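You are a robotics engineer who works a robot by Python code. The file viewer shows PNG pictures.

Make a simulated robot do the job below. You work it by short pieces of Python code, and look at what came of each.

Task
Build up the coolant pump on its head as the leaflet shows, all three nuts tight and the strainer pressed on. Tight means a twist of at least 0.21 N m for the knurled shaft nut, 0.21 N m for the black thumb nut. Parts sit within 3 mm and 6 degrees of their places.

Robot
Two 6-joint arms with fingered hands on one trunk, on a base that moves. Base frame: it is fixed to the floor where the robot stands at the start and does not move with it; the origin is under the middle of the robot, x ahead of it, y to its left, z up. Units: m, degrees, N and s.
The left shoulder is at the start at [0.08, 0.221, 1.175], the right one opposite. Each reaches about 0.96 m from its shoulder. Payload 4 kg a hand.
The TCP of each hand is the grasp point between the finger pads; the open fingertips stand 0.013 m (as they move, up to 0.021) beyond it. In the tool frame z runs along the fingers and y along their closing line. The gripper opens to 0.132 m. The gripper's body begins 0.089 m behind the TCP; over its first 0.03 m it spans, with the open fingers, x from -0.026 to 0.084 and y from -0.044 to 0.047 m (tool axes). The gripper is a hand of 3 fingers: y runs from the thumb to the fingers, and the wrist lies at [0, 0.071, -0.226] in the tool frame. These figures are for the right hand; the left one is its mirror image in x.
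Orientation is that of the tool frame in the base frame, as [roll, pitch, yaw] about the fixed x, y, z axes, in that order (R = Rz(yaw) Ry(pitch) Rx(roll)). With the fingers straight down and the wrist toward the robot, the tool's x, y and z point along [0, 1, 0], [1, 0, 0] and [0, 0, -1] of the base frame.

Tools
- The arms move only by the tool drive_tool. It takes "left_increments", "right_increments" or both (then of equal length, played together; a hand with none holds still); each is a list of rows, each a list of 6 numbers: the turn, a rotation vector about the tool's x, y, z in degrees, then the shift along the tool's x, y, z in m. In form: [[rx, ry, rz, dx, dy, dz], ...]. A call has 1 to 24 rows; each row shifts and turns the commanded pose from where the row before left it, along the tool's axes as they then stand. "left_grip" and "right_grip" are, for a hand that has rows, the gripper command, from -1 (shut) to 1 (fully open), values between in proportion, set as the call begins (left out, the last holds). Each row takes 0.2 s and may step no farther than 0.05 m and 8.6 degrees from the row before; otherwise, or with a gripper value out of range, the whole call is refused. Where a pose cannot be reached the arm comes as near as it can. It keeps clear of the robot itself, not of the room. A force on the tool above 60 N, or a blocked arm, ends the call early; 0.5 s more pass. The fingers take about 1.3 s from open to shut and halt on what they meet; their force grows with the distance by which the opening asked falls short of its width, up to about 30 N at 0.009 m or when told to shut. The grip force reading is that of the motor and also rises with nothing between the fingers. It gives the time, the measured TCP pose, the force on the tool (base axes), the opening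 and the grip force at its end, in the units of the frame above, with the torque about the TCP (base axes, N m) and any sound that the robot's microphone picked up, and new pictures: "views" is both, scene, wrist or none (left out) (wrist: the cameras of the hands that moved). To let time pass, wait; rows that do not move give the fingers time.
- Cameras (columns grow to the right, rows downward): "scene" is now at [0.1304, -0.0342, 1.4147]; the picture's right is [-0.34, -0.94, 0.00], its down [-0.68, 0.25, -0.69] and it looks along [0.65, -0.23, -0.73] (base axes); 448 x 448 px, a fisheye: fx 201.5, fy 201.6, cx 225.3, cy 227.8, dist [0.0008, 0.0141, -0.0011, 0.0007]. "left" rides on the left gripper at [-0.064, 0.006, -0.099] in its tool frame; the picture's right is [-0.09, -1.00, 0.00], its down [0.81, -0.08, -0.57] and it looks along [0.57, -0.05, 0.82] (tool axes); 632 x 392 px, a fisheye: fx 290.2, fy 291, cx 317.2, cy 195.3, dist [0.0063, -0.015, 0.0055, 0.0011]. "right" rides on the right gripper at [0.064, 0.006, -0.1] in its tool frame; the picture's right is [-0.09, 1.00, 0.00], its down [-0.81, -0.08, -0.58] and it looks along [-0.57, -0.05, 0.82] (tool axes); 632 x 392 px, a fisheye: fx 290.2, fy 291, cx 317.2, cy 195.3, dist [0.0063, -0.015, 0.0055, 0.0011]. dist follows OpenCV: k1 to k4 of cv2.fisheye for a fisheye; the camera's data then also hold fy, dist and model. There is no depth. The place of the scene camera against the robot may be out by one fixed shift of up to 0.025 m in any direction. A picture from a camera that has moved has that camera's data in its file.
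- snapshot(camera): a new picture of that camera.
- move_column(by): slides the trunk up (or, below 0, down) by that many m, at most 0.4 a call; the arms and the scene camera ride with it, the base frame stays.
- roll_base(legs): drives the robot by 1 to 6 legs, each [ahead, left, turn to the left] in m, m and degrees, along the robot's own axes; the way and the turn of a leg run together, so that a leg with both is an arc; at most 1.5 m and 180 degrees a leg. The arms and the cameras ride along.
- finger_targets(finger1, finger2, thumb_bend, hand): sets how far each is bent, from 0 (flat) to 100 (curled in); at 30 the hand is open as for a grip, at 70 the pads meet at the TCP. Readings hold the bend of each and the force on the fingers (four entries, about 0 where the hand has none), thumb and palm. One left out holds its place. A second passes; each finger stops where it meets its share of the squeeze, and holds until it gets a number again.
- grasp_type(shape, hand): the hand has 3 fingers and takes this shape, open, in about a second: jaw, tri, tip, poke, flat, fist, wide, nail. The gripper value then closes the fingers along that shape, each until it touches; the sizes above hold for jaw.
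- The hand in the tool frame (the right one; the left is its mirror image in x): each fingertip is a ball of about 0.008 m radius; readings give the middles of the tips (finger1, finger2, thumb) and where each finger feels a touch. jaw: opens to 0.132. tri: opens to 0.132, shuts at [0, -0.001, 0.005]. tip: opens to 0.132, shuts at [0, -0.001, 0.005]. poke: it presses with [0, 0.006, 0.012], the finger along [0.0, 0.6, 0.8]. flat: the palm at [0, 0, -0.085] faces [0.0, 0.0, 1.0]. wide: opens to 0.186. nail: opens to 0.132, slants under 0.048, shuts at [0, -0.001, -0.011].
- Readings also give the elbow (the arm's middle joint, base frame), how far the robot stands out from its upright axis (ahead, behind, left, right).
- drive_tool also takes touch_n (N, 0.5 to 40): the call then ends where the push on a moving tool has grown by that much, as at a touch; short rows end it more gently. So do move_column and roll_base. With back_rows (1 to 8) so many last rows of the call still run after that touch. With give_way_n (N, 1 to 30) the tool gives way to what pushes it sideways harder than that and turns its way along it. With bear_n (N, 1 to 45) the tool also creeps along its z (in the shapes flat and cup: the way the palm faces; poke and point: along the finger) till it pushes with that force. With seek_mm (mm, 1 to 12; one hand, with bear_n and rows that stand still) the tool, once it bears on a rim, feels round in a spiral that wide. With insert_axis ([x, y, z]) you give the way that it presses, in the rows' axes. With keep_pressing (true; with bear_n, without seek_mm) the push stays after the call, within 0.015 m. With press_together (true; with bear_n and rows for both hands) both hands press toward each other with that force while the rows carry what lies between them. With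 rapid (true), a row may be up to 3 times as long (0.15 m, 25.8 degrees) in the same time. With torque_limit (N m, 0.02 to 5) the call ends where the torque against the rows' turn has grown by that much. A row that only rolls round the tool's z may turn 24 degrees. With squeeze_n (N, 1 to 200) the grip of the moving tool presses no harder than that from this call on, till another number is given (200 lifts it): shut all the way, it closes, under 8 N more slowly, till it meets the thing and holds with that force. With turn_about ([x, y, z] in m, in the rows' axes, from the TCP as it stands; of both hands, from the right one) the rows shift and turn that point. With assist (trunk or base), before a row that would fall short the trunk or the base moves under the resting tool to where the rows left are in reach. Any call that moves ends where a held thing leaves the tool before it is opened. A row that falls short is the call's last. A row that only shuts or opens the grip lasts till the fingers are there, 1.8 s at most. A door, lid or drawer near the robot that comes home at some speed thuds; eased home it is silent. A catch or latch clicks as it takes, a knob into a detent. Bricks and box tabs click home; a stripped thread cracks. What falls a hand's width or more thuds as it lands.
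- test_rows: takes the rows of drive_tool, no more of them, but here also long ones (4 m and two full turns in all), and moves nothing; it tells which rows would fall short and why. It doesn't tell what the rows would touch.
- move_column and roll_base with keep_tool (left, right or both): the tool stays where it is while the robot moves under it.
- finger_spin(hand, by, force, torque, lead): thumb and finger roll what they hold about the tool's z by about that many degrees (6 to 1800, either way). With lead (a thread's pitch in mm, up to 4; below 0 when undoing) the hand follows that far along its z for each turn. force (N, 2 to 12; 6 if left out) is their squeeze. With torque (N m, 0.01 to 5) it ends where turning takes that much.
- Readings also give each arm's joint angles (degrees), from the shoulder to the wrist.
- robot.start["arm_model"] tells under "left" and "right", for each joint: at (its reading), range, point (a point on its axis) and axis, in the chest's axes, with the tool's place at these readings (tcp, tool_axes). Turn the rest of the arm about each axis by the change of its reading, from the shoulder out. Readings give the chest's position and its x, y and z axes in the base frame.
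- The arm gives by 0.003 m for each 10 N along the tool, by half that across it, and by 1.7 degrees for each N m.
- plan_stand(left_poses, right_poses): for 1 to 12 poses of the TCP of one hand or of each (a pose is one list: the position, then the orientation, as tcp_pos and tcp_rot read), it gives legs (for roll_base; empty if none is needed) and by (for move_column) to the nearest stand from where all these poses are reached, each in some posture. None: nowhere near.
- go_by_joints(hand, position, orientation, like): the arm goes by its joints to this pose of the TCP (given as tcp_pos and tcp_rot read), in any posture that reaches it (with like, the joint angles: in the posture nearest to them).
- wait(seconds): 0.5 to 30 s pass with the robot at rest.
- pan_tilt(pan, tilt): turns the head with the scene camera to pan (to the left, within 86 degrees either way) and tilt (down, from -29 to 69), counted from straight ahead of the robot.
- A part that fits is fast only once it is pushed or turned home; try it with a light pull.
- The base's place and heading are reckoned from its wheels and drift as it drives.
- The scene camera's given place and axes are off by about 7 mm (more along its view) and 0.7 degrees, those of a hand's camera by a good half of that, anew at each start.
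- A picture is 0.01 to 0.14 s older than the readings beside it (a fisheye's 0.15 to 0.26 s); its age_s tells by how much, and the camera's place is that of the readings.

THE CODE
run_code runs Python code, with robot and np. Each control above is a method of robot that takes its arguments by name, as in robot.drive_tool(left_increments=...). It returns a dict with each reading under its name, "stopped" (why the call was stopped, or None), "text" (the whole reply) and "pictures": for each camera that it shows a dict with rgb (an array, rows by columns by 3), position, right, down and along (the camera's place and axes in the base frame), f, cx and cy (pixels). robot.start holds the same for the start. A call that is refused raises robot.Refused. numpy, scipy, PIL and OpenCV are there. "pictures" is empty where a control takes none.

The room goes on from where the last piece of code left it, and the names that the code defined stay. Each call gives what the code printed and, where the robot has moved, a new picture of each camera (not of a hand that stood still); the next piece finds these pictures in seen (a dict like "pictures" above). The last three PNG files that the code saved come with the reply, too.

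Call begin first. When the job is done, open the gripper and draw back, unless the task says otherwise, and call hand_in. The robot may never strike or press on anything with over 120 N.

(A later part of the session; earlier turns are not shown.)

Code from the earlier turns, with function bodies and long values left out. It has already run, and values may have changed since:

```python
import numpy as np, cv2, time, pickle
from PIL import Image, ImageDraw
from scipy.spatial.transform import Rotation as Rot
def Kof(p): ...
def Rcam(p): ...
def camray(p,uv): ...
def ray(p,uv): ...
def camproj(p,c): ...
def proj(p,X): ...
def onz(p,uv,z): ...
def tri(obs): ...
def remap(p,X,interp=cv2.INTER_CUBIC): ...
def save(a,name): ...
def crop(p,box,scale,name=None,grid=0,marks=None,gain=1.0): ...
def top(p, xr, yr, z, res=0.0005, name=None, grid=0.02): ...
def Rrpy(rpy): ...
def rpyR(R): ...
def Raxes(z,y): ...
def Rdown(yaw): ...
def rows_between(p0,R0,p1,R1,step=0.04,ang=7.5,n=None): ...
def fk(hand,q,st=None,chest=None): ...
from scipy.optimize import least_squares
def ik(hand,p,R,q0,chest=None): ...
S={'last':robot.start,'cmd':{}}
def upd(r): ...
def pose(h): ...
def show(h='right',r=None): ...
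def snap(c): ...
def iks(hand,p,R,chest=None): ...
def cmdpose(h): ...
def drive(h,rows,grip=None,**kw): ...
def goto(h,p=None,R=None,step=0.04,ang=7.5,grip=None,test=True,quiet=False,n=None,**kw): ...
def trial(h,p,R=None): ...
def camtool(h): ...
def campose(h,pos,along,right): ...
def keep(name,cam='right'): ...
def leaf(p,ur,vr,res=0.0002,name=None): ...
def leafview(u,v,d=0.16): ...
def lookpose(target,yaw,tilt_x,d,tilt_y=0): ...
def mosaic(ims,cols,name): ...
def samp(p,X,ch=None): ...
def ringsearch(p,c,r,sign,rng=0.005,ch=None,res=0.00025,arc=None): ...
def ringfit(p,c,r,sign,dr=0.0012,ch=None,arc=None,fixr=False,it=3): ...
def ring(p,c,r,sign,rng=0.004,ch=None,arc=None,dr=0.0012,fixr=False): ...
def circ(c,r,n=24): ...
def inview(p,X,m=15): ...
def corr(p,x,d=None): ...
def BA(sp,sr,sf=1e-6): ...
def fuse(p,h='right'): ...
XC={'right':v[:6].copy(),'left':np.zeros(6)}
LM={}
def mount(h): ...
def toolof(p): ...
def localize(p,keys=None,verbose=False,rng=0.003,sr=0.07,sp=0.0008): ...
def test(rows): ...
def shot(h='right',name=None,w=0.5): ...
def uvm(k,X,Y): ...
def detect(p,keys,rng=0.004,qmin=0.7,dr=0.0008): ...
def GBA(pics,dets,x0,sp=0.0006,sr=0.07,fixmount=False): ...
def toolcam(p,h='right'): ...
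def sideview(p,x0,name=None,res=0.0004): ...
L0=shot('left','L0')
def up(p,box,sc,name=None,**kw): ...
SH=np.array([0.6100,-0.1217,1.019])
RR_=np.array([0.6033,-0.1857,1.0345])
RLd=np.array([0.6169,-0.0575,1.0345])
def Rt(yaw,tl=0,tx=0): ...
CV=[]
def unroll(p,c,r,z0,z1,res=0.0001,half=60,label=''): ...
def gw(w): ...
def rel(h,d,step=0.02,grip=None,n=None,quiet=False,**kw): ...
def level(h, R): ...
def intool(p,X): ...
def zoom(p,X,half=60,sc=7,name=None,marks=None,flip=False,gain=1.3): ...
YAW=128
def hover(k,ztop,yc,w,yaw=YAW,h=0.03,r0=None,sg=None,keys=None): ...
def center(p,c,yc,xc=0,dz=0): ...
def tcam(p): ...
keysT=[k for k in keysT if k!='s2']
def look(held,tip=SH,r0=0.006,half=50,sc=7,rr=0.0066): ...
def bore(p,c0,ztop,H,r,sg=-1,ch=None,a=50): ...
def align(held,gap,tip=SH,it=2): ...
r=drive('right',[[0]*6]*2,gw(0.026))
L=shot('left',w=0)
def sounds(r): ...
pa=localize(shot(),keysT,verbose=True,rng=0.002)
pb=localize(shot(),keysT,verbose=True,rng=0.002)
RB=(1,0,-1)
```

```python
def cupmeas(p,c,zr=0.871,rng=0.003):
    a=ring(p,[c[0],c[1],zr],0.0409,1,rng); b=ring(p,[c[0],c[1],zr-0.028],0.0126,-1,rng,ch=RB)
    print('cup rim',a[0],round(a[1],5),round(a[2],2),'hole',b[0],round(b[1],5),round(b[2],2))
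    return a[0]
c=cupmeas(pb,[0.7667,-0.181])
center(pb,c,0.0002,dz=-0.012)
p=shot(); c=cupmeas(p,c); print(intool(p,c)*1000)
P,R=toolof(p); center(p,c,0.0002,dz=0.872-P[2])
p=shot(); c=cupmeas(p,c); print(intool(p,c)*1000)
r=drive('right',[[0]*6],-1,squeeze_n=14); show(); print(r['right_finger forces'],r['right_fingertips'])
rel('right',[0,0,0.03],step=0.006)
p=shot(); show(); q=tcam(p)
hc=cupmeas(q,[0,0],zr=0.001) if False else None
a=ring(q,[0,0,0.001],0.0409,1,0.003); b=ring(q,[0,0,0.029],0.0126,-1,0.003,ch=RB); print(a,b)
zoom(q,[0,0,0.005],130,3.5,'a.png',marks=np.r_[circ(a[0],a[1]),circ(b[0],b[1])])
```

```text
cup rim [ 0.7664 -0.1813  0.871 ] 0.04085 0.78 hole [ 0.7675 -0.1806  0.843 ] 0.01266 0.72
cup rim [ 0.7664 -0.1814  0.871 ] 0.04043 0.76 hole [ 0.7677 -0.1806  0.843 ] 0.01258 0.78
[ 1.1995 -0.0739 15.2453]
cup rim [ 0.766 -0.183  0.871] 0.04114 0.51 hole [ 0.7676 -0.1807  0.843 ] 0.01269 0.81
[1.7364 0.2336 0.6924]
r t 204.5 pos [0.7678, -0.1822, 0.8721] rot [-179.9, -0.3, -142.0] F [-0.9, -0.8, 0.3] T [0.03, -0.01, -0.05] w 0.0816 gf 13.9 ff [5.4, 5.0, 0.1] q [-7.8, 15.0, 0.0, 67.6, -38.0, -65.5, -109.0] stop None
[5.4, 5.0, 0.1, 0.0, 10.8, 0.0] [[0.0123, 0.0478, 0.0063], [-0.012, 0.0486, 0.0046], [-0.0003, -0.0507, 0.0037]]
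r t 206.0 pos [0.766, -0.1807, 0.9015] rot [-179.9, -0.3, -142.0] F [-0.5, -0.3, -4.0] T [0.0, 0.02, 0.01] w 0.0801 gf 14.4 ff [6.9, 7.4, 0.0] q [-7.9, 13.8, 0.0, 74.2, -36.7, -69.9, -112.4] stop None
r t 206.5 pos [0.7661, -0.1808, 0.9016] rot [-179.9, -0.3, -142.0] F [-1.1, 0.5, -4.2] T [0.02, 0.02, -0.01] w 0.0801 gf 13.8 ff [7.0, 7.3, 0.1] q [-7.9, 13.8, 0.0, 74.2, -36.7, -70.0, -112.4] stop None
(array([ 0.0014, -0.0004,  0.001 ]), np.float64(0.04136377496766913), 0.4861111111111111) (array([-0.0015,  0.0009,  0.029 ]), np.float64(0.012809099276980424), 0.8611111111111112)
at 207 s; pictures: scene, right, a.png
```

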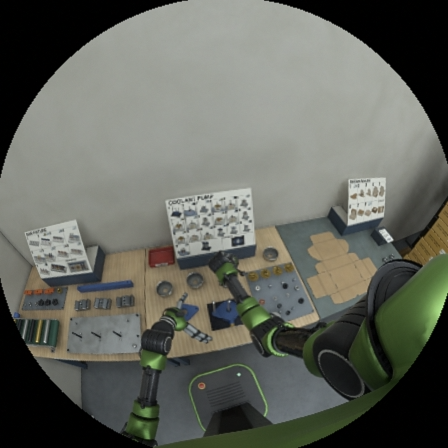

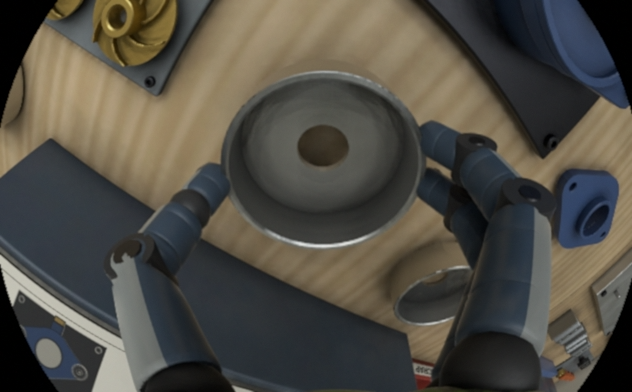

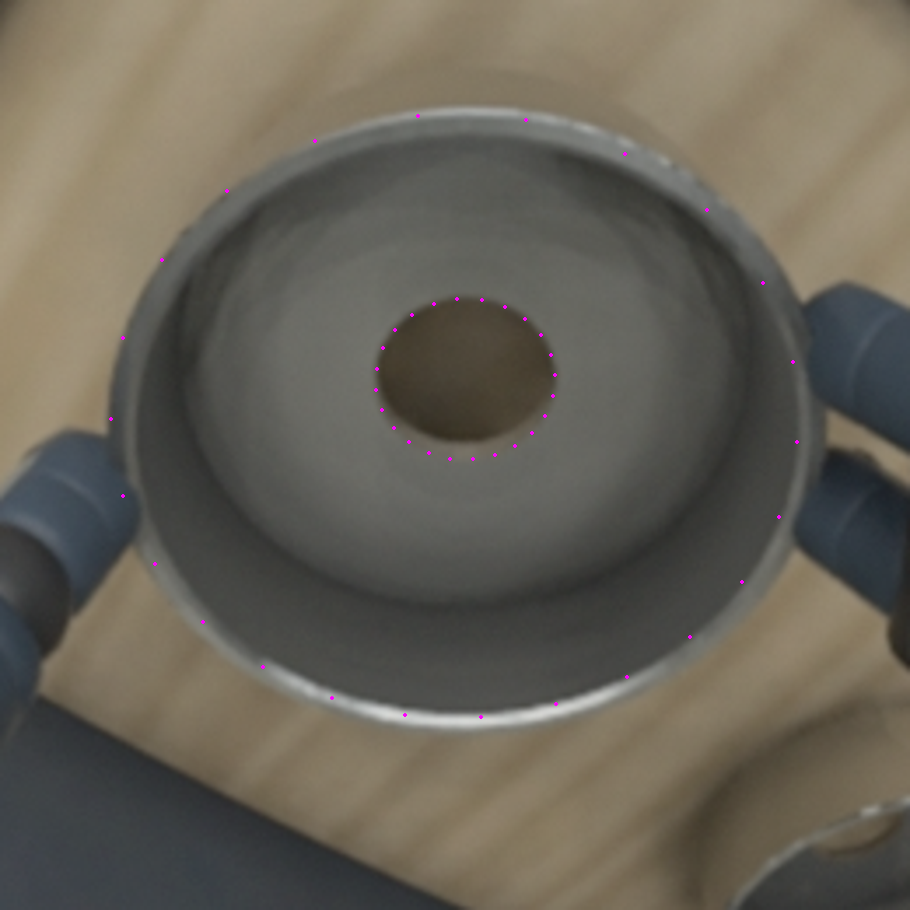

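```python
lib8 = r'''
def posefit(p,c0,rings,t0=(0,0),win=(0.002,0.0012,0.0008,0.0006),st=5.0,sz=0.003,verbose=True):
    # rings: (r, dz along the frame's z, sign, ch, arc[, (ox,oy)]) ; unknown centre and tilt
    x=np.r_[c0,np.radians(t0)]; x0=x.copy()
    def pts(x,r,dz,a,off=(0,0)):
        Rm=Rot.from_rotvec([x[3],x[4],0]).as_matrix()
        return x[:3]+np.stack([off[0]+r*np.cos(a),off[1]+r*np.sin(a),dz+0*(r*a)],-1)@Rm.T
    for w in win:
        data=[]
        for rg in rings:
            r,dz,sg,ch,arc=rg[:5]; off=rg[5] if len(rg)>5 else (0,0)
            a=np.radians(np.arange(0,360,4) if arc is None else arc); ds=np.linspace(-w,w,25)
            I=samp(p,pts(x,(r+ds)[None,:],dz,a[:,None],off),ch); G=np.gradient(I,ds,axis=1)*1e-3; G=G*sg if sg else np.abs(G)
            k=G[:,1:-1].argmax(1)+1; ii=np.arange(len(a)); g0=G[ii,k]; gm=G[ii,k-1]; gp=G[ii,k+1]
            ok=(g0>=gm)&(g0>=gp)&(g0>2)
            d=ds[k]+np.clip(0.5*(gm-gp)/np.minimum(gm-2*g0+gp,-1e-9),-.5,.5)*(ds[1]-ds[0])
            U=proj(p,pts(x,r+d,dz,a,off)); N=proj(p,pts(x,r,dz,a+0.01,off))-proj(p,pts(x,r,dz,a-0.01,off)); N=np.c_[N[:,1],-N[:,0]]; N/=np.linalg.norm(N,axis=1)[:,None]
            data.append((r,dz,a[ok],U[ok],N[ok],off))
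        def f(x): return np.r_[np.concatenate([((proj(p,pts(x,r,dz,a,off))-U)*N).sum(1)/0.3 for r,dz,a,U,N,off in data]),(x[3:]-x0[3:])/np.radians(st),(x[2]-x0[2])/sz]
        s=least_squares(f,x,loss='cauchy',x_scale=0.001); x=s.x
    if verbose: print('fit',(x[:3]*1000).round(2),'tilt',np.degrees(x[3:]).round(2),'n',[len(d[2]) for d in data],'med px',round(np.median(np.abs(s.fun[:-3]))*0.3,2))
    M=np.concatenate([pts(x,rg[0],rg[1],np.radians(np.arange(0,360,10) if rg[4] is None else rg[4][::2]),rg[5] if len(rg)>5 else (0,0)) for rg in rings])
    return x,M
'''
open('lib8.py','w').write(lib8); exec(lib8)
CUPW=[(0.0409,0,1,None,None),(0.0126,-0.028,-1,RB,None)]
x,M=posefit(pb,[0.767,-0.181,0.871],CUPW[:1])
x,M=posefit(pb,[0.767,-0.181,0.871],CUPW)
x,M=posefit(pa,[0.767,-0.181,0.871],CUPW)
CUPT=[(0.0409,0,1,None,None),(0.0126,0.028,-1,RB,None)]
x,M=posefit(q,[0,0.0008,0.002],CUPT[:1])
x,M=posefit(q,[0,0.0008,0.002],CUPT)
zoom(q,[0,0,0.005],120,4.5,'a.png',marks=M)
```

```text
fit [ 766.13 -181.38  872.02] tilt [-0.78  1.01] n [83] med px 0.22
fit [ 767.21 -181.22  869.14] tilt [ 1.83 -1.46] n [67, 80] med px 0.34
fit [ 766.52 -180.35  869.96] tilt [ 0.67 -2.01] n [75, 82] med px 0.19
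fit [-0.79  1.16  3.15] tilt [ 0.31 -0.14] n [85] med px 0.2
fit [-0.89  1.13  3.33] tilt [ 0.32 -0.48] n [84, 40] med px 0.3
at 207 s; pictures: a.png
```

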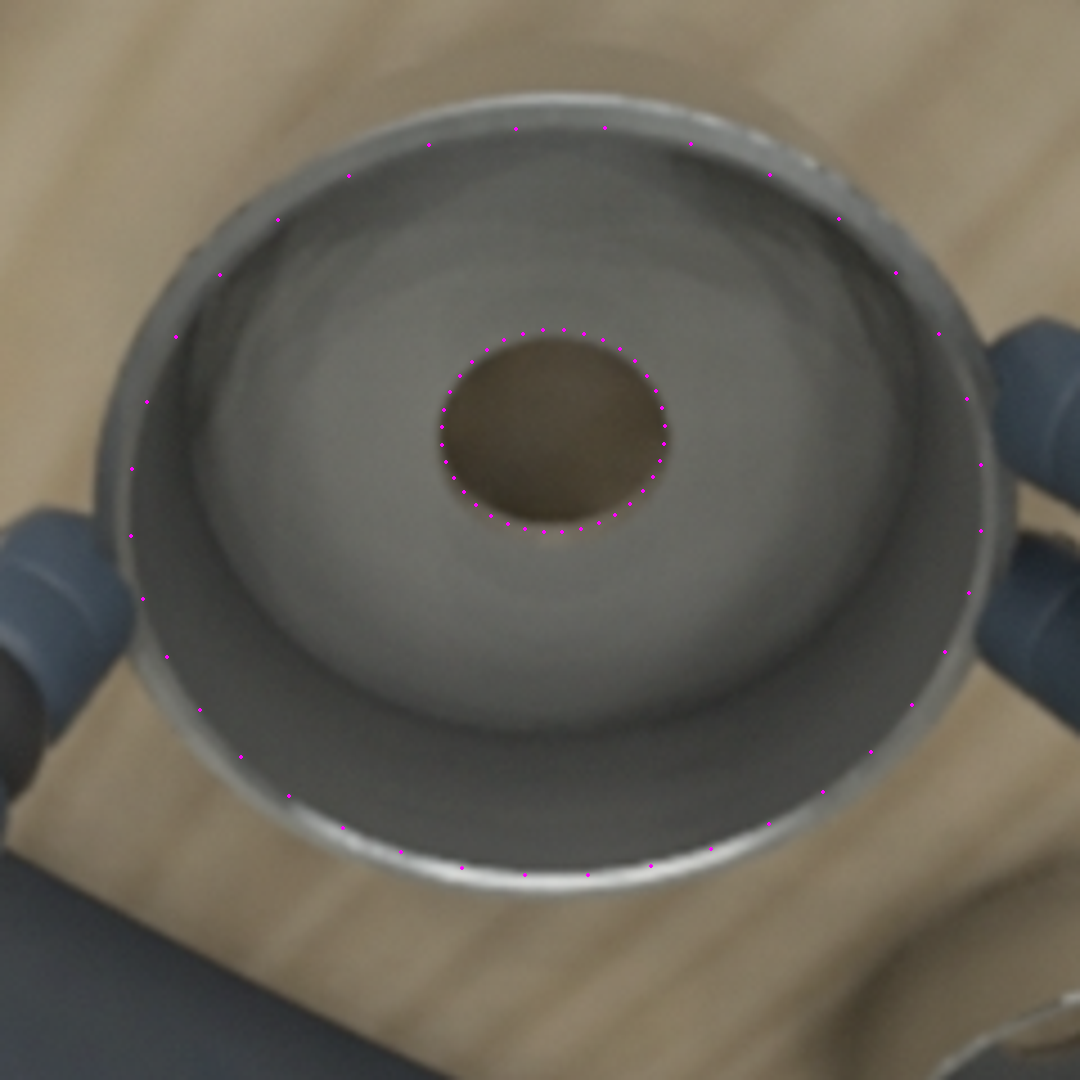

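```python
p=shot(w=2); x,M=posefit(tcam(p),[0,0.0008,0.003],CUPT[:1]); print(S['last']['right_fingertips'])
rel('right',[0,0,-0.022],step=0.006)
r=rel('right',[0,0,-0.012],step=0.001,touch_n=3)
r=drive('right',[[0]*6],gw(0.102)); show()
p=shot(); x,M=posefit(p,[0.767,-0.181,0.872],CUPW[:1],st=0.3); print(intool(p,x[:3])*1000)
P,R=toolof(p); center(p,x[:3],0.0005,dz=x[2]-0.002-P[2])
p=shot(); x,M=posefit(tcam(p),[0,0.0005,-0.002],CUPT[:1])
r=drive('right',[[0]*6],-1,squeeze_n=20); show(); print(r['right_finger forces'],r['right_fingertips'])
p=shot(); x,M=posefit(tcam(p),x[:3],CUPT[:1])
rel('right',[0,0,0.03],step=0.005)
p=shot(); x,M=posefit(tcam(p),x[:3],CUPT[:1]); print(S['last']['right_fingertips'])
zoom(tcam(p),[0,0,0.005],130,4,'a.png',marks=M)
```

```text
fit [-0.77  1.09  3.14] tilt [ 0.19 -0.14] n [87] med px 0.17
[[0.0121, 0.0481, 0.0046], [-0.012, 0.0486, 0.0046], [-0.0003, -0.0507, 0.0037]]
r t 209.8 pos [0.7675, -0.1809, 0.8813] rot [-179.9, -0.3, -142.0] F [0.5, 0.4, -4.1] T [0.01, 0.0, 0.01] w 0.0801 gf 14.1 ff [6.9, 7.4, 0.1] q [-7.9, 14.6, 0.0, 69.6, -37.7, -66.8, -109.9] stop None
r t 212.6 pos [0.768, -0.1797, 0.8732] rot [-180.0, -0.2, -142.0] F [0.3, -0.5, -2.8] T [0.04, -0.05, -0.06] w 0.08 gf 14.1 ff [7.1, 7.2, 0.1] q [-7.9, 15.1, 0.0, 67.6, -38.0, -65.7, -108.9] stop stopped in row 11 (right hand): the force on the tool changed by as much as was asked; the commanded pose now lies on the row's line, as far along as the tool got
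r t 214.1 pos [0.7676, -0.1797, 0.8728] rot [-179.9, -0.3, -142.0] F [0.3, 0.5, 0.0] T [-0.06, 0.02, 0.0] w 0.1013 gf 0.0 ff [0.1, 0.0, 0.0] q [-7.9, 15.1, 0.0, 67.5, -38.1, -65.6, -108.8] stop None
fit [ 767.32 -181.85  872.87] tilt [1.98 2.25] n [72] med px 0.15
[ 1.8124 -1.0922 -0.424 ]
fit [-0.23  0.92 -2.57] tilt [-2.71  0.98] n [69] med px 0.23
r t 218.0 pos [0.768, -0.182, 0.8711] rot [-179.9, -0.3, -142.0] F [0.3, -0.1, -0.7] T [0.01, 0.02, -0.01] w 0.0794 gf 20.4 ff [9.4, 10.1, 0.2] q [-7.7, 15.1, 0.0, 67.1, -38.1, -65.2, -108.8] stop None
[9.4, 10.1, 0.2, 0.1, 19.8, 0.0] [[0.0129, 0.0497, 0.0046], [-0.0119, 0.051, 0.0056], [-0.0001, -0.0468, 0.004]]
fit [-0.31  1.48 -2.49] tilt [-2.8   0.68] n [73] med px 0.22
r t 220.1 pos [0.7671, -0.1825, 0.9009] rot [-179.9, -0.3, -142.0] F [0.3, 0.1, -3.4] T [0.01, -0.03, 0.05] w 0.0794 gf 19.9 ff [9.7, 10.6, 0.0] q [-7.6, 13.7, 0.0, 74.3, -36.7, -69.7, -112.6] stop None
fit [-0.32  1.54 -2.38] tilt [-2.58  0.87] n [78] med px 0.21
[[0.0129, 0.0497, 0.0046], [-0.0119, 0.051, 0.0056], [-0.0001, -0.0468, 0.004]]
at 221 s; pictures: scene, a.png
```

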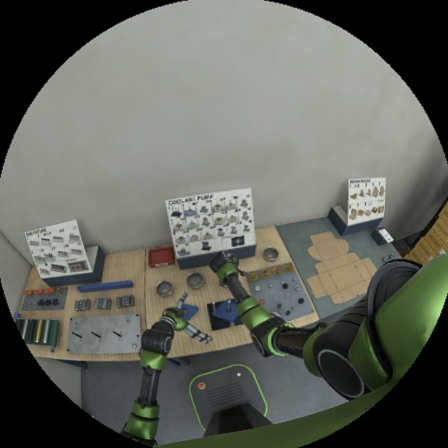

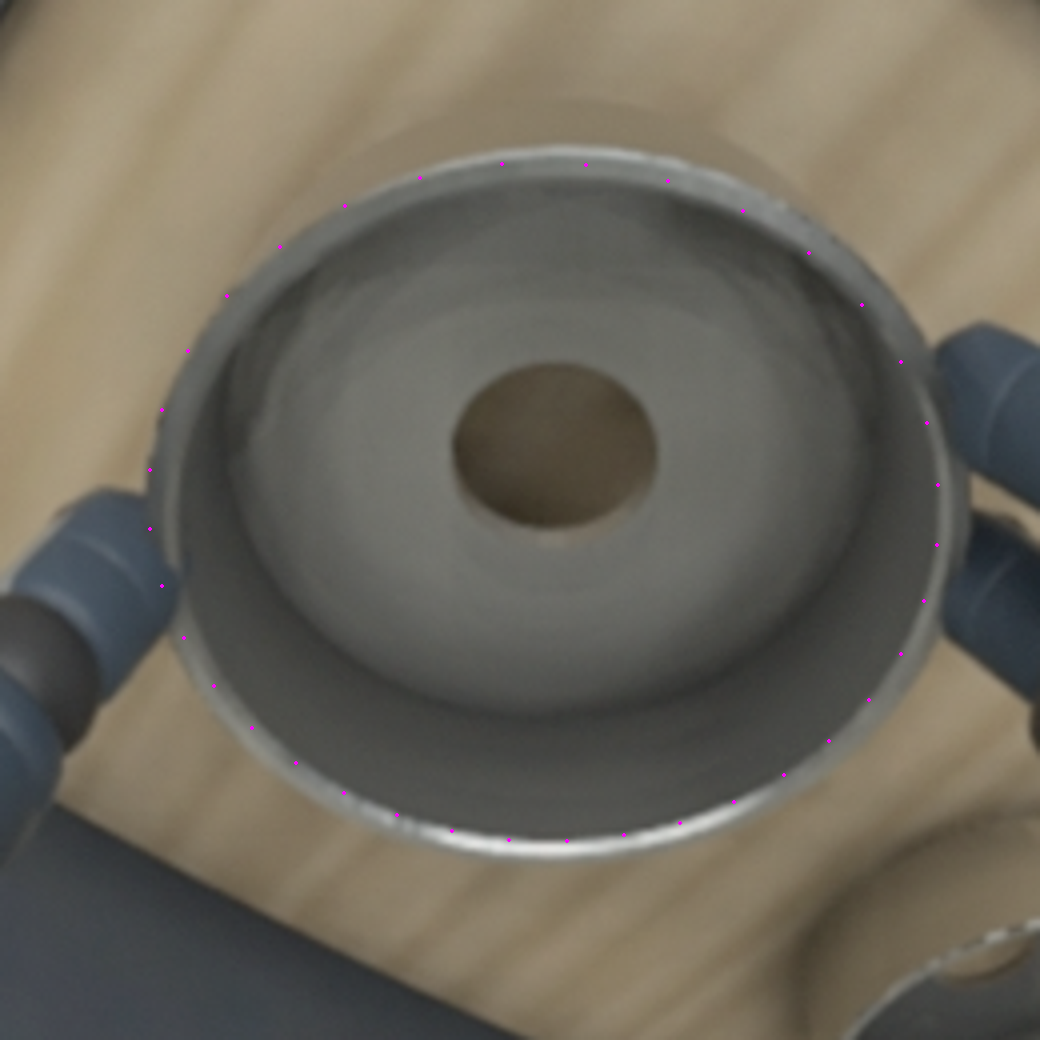

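```python
def edgescore(p,x,rings):
    Rm=Rot.from_rotvec([x[3],x[4],0]).as_matrix(); s=[]
    for rg in rings:
        r,dz,sg,ch,arc=rg[:5]; a=np.radians(np.arange(0,360,4) if arc is None else arc)
        P=lambda rr: x[:3]+np.stack([rr*np.cos(a),rr*np.sin(a),dz+0*a],-1)@Rm.T
        g=samp(p,P(r+0.0005),ch)-samp(p,P(r-0.0005),ch); g=g*sg if sg else np.abs(g)
        s.append(np.sign(g)*np.sqrt(np.abs(g)))
    return np.concatenate(s).mean()
def gridfit(p,c0,rings,rx=0.003,rz=0.003,st=3.0,sz=0.003,**kw):
    g=np.arange(-rx,rx+1e-9,0.00075); gz=np.arange(-rz,rz+1e-9,0.001)
    C=np.array([[a,b,c] for a in g for b in g for c in gz])+np.array(c0); sc=0
    for rg in rings:
        r,dz,sg,ch,arc=rg[:5]; a=np.radians(np.arange(0,360,6) if arc is None else arc)
        P=lambda rr: C[:,None,:]+np.stack([rr*np.cos(a),rr*np.sin(a),dz+0*a],-1)[None]
        G=samp(p,P(r+0.0006),ch)-samp(p,P(r-0.0006),ch); G=G*sg if sg else np.abs(G)
        sc=sc+(np.sign(G)*np.sqrt(np.abs(G))).sum(1)
    return posefit(p,C[sc.argmax()],rings,win=(0.001,0.0008,0.0006),st=st,sz=sz,**kw)
CUPT=[(0.0409,0,1,None,None),(0.0126,0.027,1,None,np.arange(-100,101,4))]
x,M=gridfit(tcam(p),[0,0.001,0.0],CUPT[:1])
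x,M=gridfit(tcam(p),[0,0.001,0.0],CUPT)
zoom(tcam(p),[0,0,0.005],130,4,'a.png',marks=M)
```

```text
fit [-2.88  3.72  0.92] tilt [ 0.5  -0.68] n [87] med px 0.17
fit [-3.61  3.56  1.01] tilt [0.19 0.14] n [74, 50] med px 0.2
at 221 s; pictures: a.png
```

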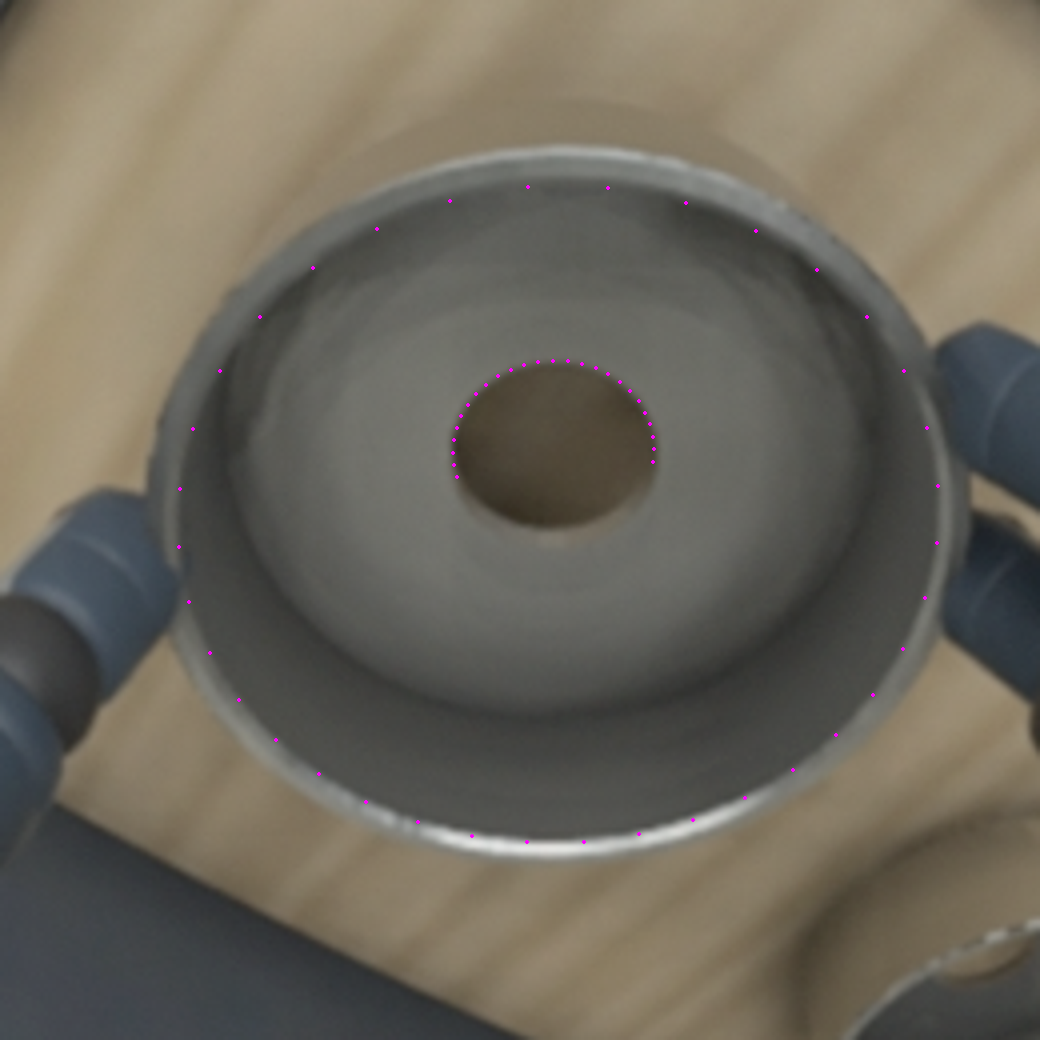

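```python
keysT=[k for k in keysT if k!='cupA']
x,M=gridfit(tcam(p),[-0.002,0.003,0.001],CUPT[:1])
held=x[:3].copy(); R=Rt(YAW); p0,_=pose('right')
goto('right',[p0[0],p0[1],1.085],R,step=0.02)
goto('right',np.r_[(SH-R@held)[:2],1.085],R,step=0.02)
level('right',R)
p=shot(); x,M=posefit(tcam(p),held,CUPT[:1],win=(0.001,0.0006)); held=x[:3].copy()
align(held,0.040)
r=rel('right',[0,0,-0.06],step=0.004,touch_n=4)
p=localize(shot(),keysT,verbose=True,rng=0.002); L=shot('left',w=0); P,R=toolof(p); print((P+R@held-SH)*1000, rpyR(R))
up(L,(200,50,440,290),4,'a.png',gain=1.3)
```

```text
fit [-2.87  3.75  0.9 ] tilt [ 0.57 -0.65] n [86] med px 0.17
r t 223.2 pos [0.7651, -0.1848, 1.0858] rot [179.8, -0.1, -142.0] F [0.1, -0.1, -3.4] T [-0.03, -0.02, 0.02] w 0.0794 gf 19.9 ff [9.4, 10.7, 0.0] q [-7.3, 16.9, 0.0, 101.2, -33.7, -94.2, -130.1] stop None
r t 225.7 pos [0.6112, -0.1253, 1.0851] rot [180.0, 0.3, -142.1] F [-0.1, 0.2, -2.8] T [0.01, -0.01, -0.02] w 0.0794 gf 20.2 ff [9.6, 10.9, 0.0] q [-21.2, -2.4, 0.0, 125.3, -39.7, -105.1, -123.2] stop None
fit [-3.68  3.58  1.19] tilt [0.21 0.32] n [84] med px 0.15
err [ -2.62  -2.21 -23.74]
err [-0.14 -0.03  0.45]
r t 233.0 pos [0.6093, -0.1275, 1.0004] rot [179.9, 0.2, -142.1] F [0.1, 0.8, -3.3] T [-0.05, -0.02, 0.0] w 0.0794 gf 20.0 ff [9.6, 10.8, 0.0] q [-20.9, -7.4, 0.0, 115.5, -38.0, -93.4, -114.1] stop None
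loc 3 shift [-0.71  0.02 -0.17] [-0.01  0.02  0.03] med 0.1222402260582669
[ -0.8206  -1.4291 -20.036 ] [ 179.9385    0.2291 -142.0759]
at 233 s; pictures: scene, right, a.png
```

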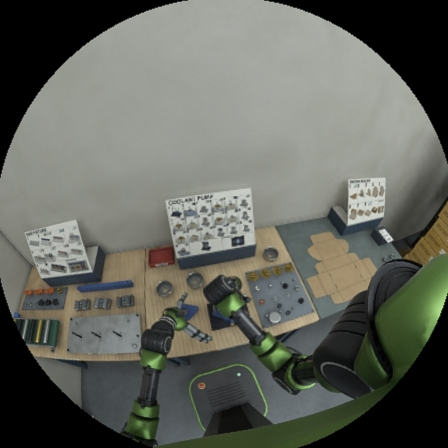

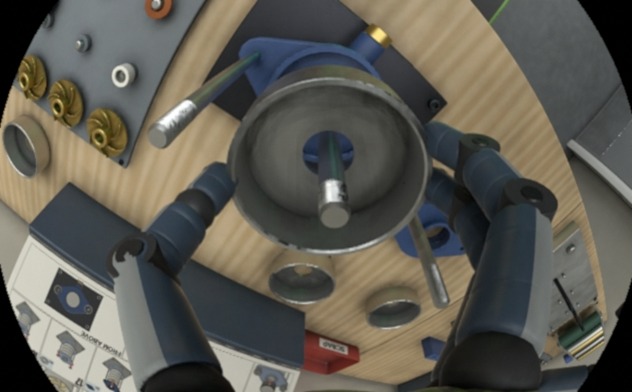

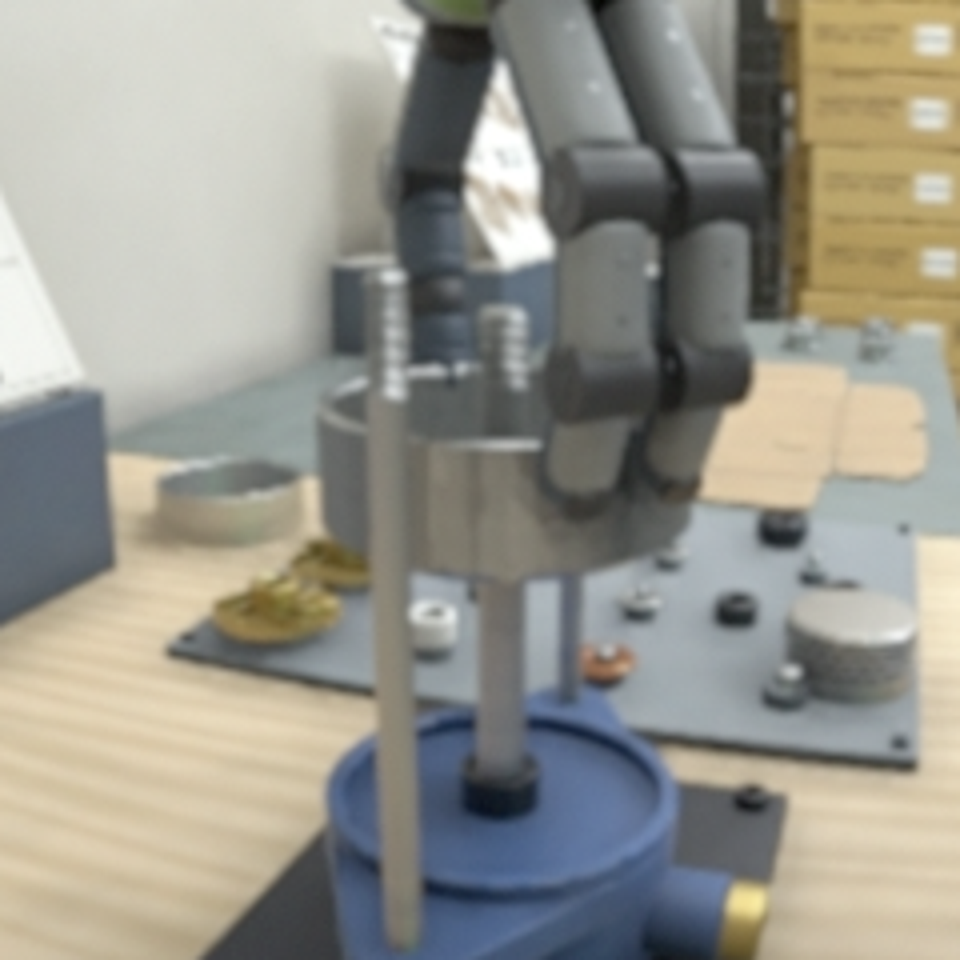

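```python
crop(L0,(230,30,400,240),6,'a.png',grid=10,marks=proj(L0,np.r_[[SH,RR_,RLd],circ([SH[0],SH[1],0.895],0.0419)]))
crop(L,(260,120,380,220),9,'b.png',grid=10)
print(L0['position'],L['position'])
```

```text
[0.5501 0.1261 1.0503] [0.5495 0.1255 1.0508]
at 233 s; pictures: a.png, b.png
```

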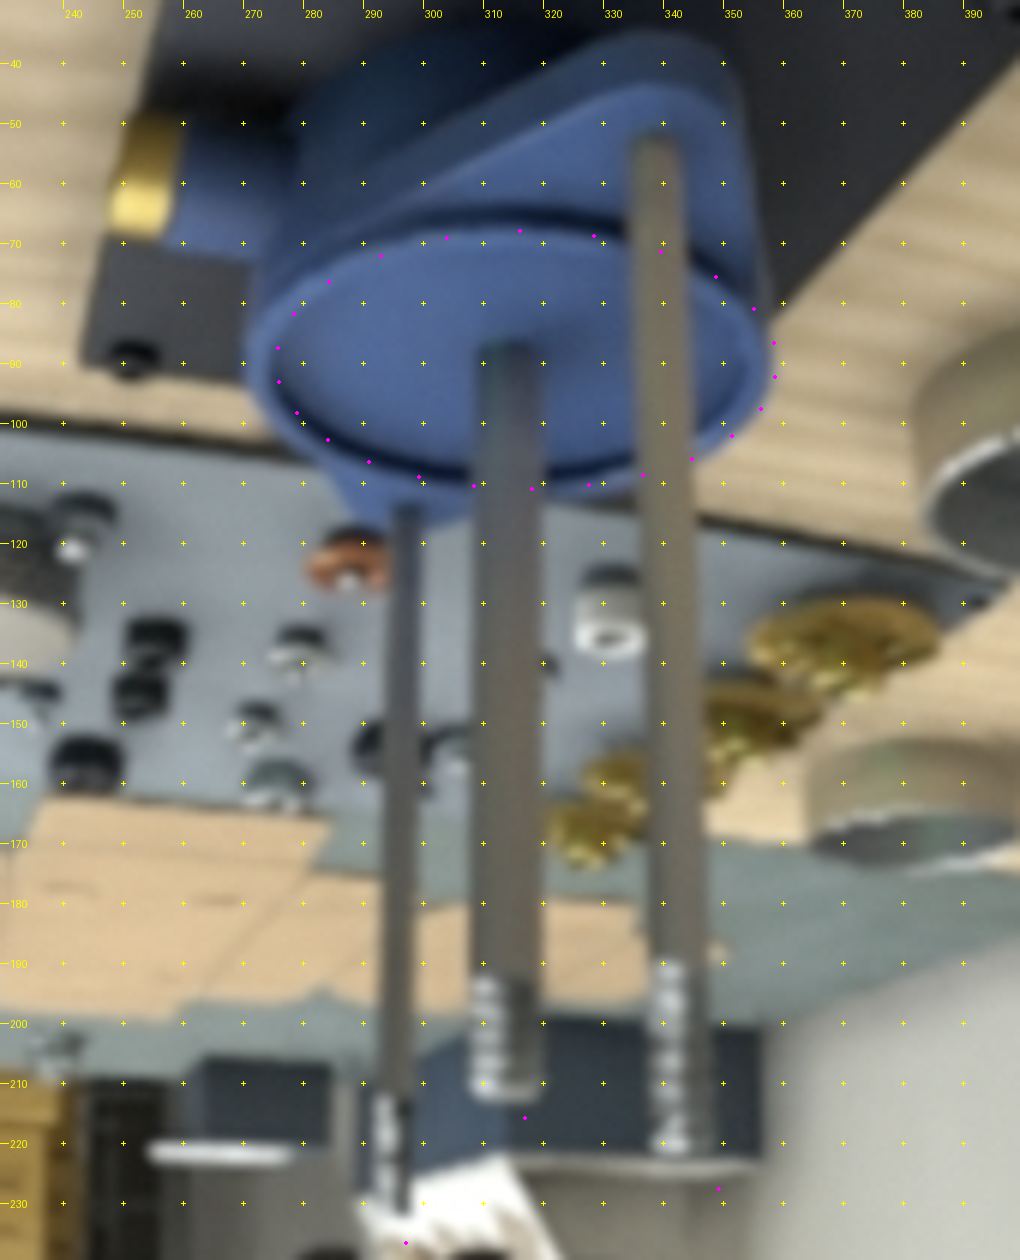

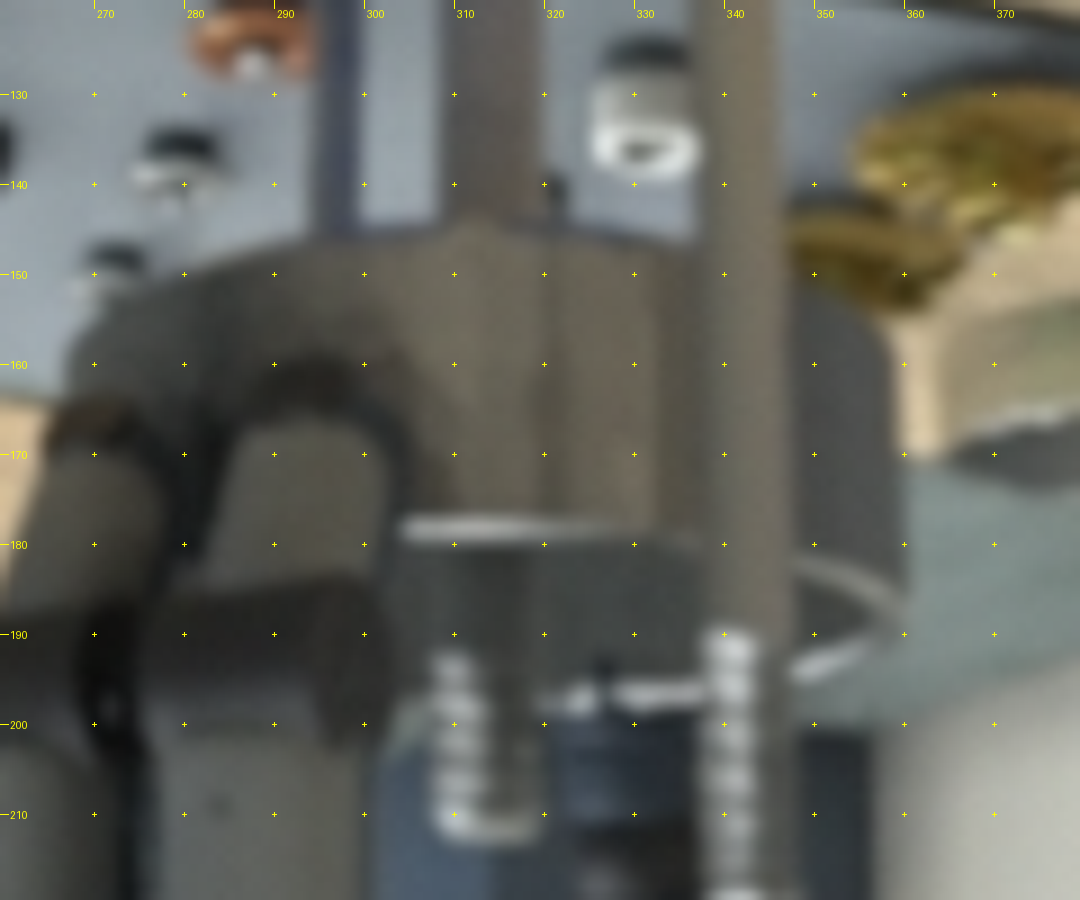

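```python
Xs=np.array([SH,RR_,RLd,LM['bush'][0],LM['cu'][0],[SH[0],SH[1],0.895],LM['p1'][0]])
Us=np.array([(313.8,212.2),(295,232),(342.7,222.2),(331.3,136),(287.5,124.2),(314.3,np.nan),(241.7,121)])
def f(x):
    e=(proj(corr(L0,x),Xs)-Us).ravel(); return np.r_[np.nan_to_num(e)/0.3,x[:3]/0.003,x[3:]/np.radians(0.5)]
s_=least_squares(f,np.zeros(6),x_scale=0.001); print(s_.x[:3]*1000,np.degrees(s_.x[3:]),(s_.fun[:-6]*0.3).round(1))
XC['left']=s_.x.copy(); LC0=corr(L0,s_.x)
def lshot(w=0):
    p=shot('left',w=w)
    if np.linalg.norm(p['position']-LC0['position'])<0.003:
        for k in ['position','right','down','along']: p[k]=LC0[k]
    return p
def billboard(p,c,half=0.06,z0=0.88,z1=1.05,res=0.0002,name=None,ticks=True,gain=1.2):
    d=np.array(c[:2])-p['position'][:2]; d/=np.linalg.norm(d); u=np.array([d[1],-d[0],0])
    us=np.arange(-half,half,res); zs=np.arange(z1,z0,-res)
    X=np.array([c[0],c[1],0])+us[None,:,None]*u+zs[:,None,None]*np.array([0,0,1.])
    im=Image.fromarray((255*(remap(p,X)/255.)**(1/gain)).astype(np.uint8)); dr=ImageDraw.Draw(im)
    for z in np.arange(np.ceil(z0*200)/200,z1,0.005):
        y=(z1-z)/res; dr.text((2,y-5),'%d'%round(z*1000),fill=(255,255,0))
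        for uu in [-0.044,0,0.044]:
            xx=(uu+half)/res; dr.line([xx-2,y,xx+2,y],fill=(255,0,255)); dr.line([xx,y-2,xx,y+2],fill=(255,0,255))
    if name: im.save(name)
    return np.array(im)
print('u dir',(lambda d:np.array([d[1],-d[0]])/np.linalg.norm(d))(SH[:2]-LC0['position'][:2]))
r=rel('right',[0.0005,0.001,-0.05],step=0.004,touch_n=4)
p=localize(shot(),keysT,verbose=True,rng=0.002); L=lshot(); P,R=toolof(p)
x,M=posefit(tcam(p),held,[(0.0409,0,1,None,np.r_[-168:169:4])],win=(0.001,0.0006)); held=x[:3].copy(); print((P+R@held-SH)*1000, rpyR(R))
mosaic([billboard(L,SH,z0=0.87,z1=1.03),unroll(L,SH,0.0104,0.88,0.92),unroll(LC0,SH,0.046,0.88,0.92)],3,'a.png')
```

```text
[ 2.8232  0.9874 -7.9504] [-0.5091  0.1289 -0.1421] [-0.6 -0.7 -0.6  0.2  0.7  0.3 -0.  -0.5  0.8  0.1 -0.2  0.  -0.1  0.6]
u dir [-0.9745 -0.2246]
r t 236.6 pos [0.6102, -0.1276, 0.9517] rot [179.9, 0.2, -142.1] F [-0.6, 0.3, -2.3] T [-0.04, 0.02, 0.01] w 0.0794 gf 19.8 ff [9.5, 10.8, 0.1] q [-21.1, -8.1, 0.0, 107.8, -38.0, -86.9, -108.7] stop None
loc 1 shift [-0.67  0.32 -0.81] [ 0.02  0.02 -0.  ] med 0.029601739176456476
fit [-3.17  3.55  1.16] tilt [ 0.15 -0.46] n [76] med px 0.21
[  0.3729  -0.5808 -70.5699] [ 179.9559    0.2626 -142.0653]
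at 237 s; pictures: scene, right, a.png
```

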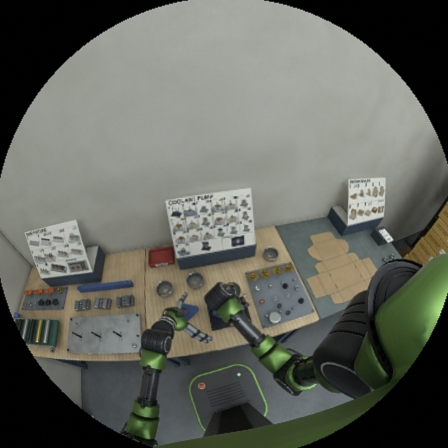

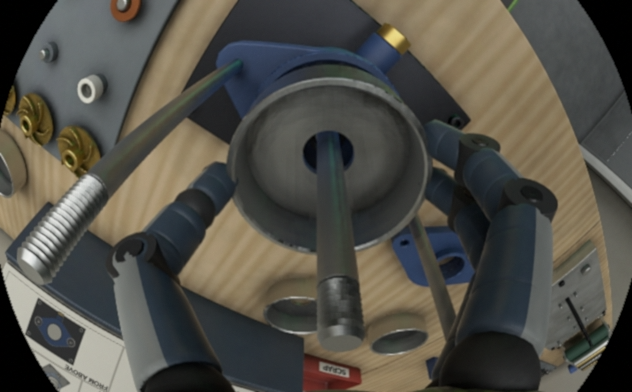

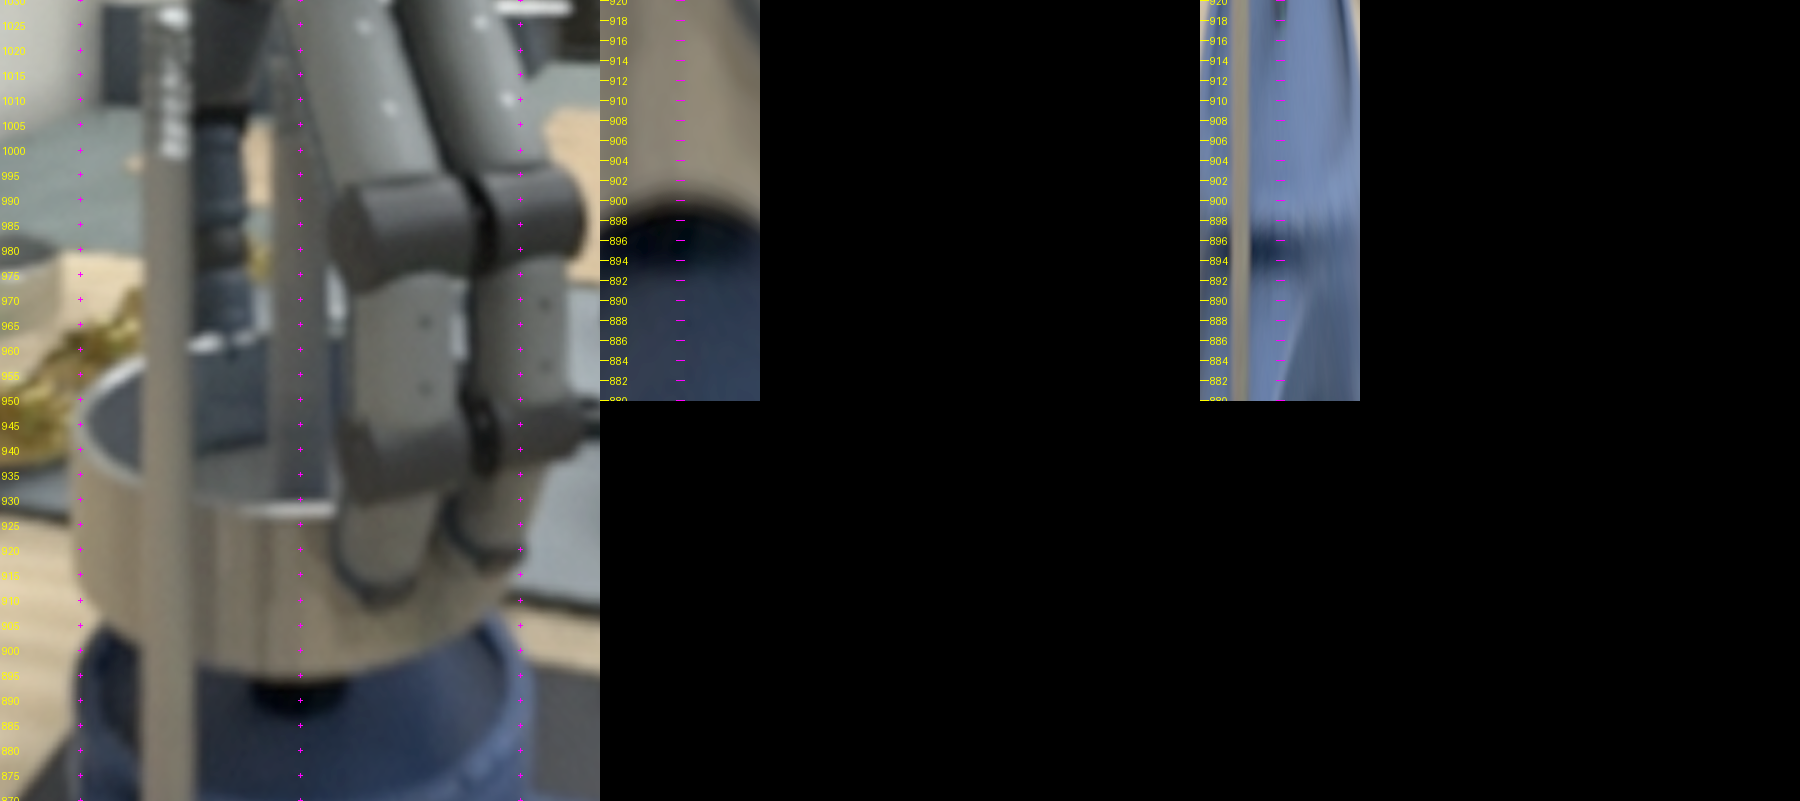

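```python
r=rel('right',[-0.0002,0.0004,-0.0155],step=0.001,touch_n=3)
p=localize(shot(),keysT,verbose=True,rng=0.002); L=lshot(); P,R=toolof(p)
x,M=posefit(tcam(p),held,[(0.0409,0,1,None,np.r_[-164:165:4])],win=(0.001,0.0006)); held=x[:3].copy(); print((P+R@held-SH)*1000, rpyR(R))
mosaic([billboard(L,SH,z0=0.86,z1=0.96,res=0.00016),zoom(tcam(p),[0,0,0.03],45,7)],2,'a.png')
```

```text
r t 240.6 pos [0.6096, -0.1256, 0.9358] rot [179.9, 0.2, -142.1] F [0.3, 0.1, -3.4] T [-0.04, -0.01, 0.02] w 0.0794 gf 20.3 ff [9.4, 10.7, 0.1] q [-21.1, -8.3, 0.0, 105.3, -38.2, -84.8, -107.1] stop None
loc 2 shift [-0.76 -0.6  -0.25] [-0.    0.02  0.01] med 0.14646383004070174
fit [-3.27  3.65  1.38] tilt [ 0.35 -0.71] n [70] med px 0.21
[ -0.4455  -0.1999 -85.8923] [ 179.925     0.242  -142.0512]
at 241 s; pictures: scene, right, a.png
```

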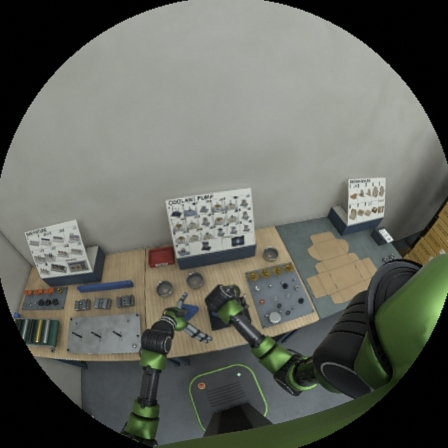

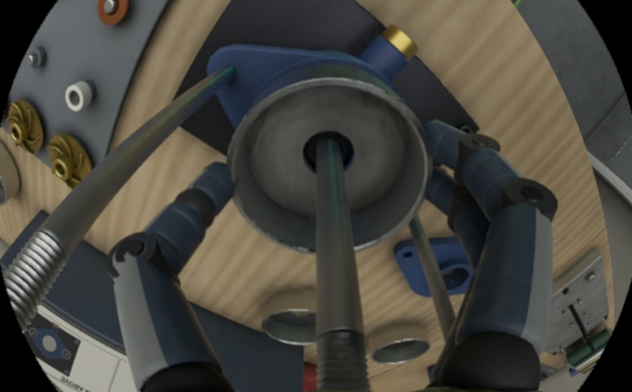

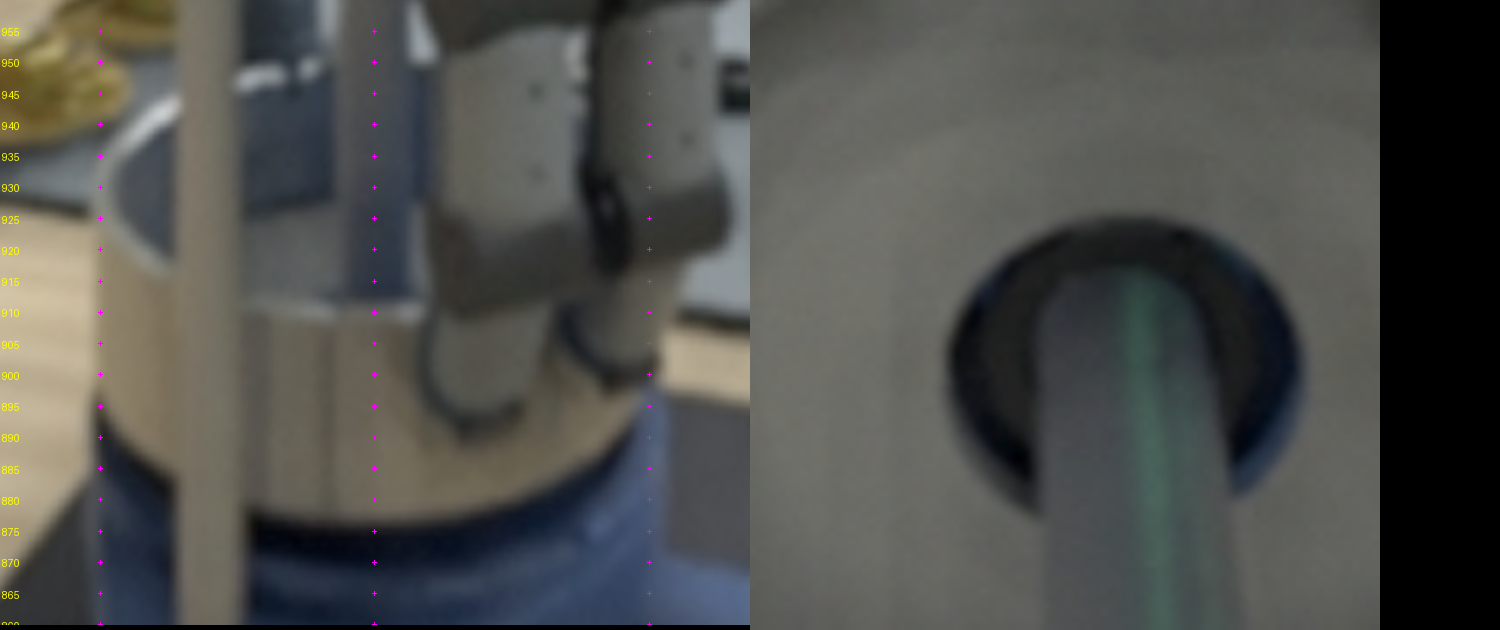

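```python
r=drive('right',[[0]*6]*2,gw(0.098)); show(); print(sounds(r))
p=localize(shot(),keysT,verbose=True,rng=0.002); L=lshot()
x,M=gridfit(p,[SH[0],SH[1],0.925],[(0.0409,0,1,None,np.r_[-164:165:4]-142)],rx=0.002,rz=0.004)
mosaic([billboard(L,SH,z0=0.86,z1=0.96,res=0.00016),zoom(p,x[:3],110,3,marks=M)],2,'a.png')
```

```text
r t 242.6 pos [0.6096, -0.1253, 0.936] rot [180.0, 0.3, -142.1] F [0.4, -0.3, -0.2] T [0.03, 0.02, 0.0] w 0.0972 gf 0.1 ff [0.2, 0.1, 0.1] q [-21.1, -8.2, 0.0, 105.3, -38.1, -84.8, -107.1] stop None
{}
loc 2 shift [-0.64 -0.65 -0.11] [-0.01  0.02  0.01] med 0.10782963956667402
fit [ 609.55 -123.09  926.42] tilt [-0.62 -1.5 ] n [63] med px 0.19
at 243 s; pictures: scene, right, a.png
```

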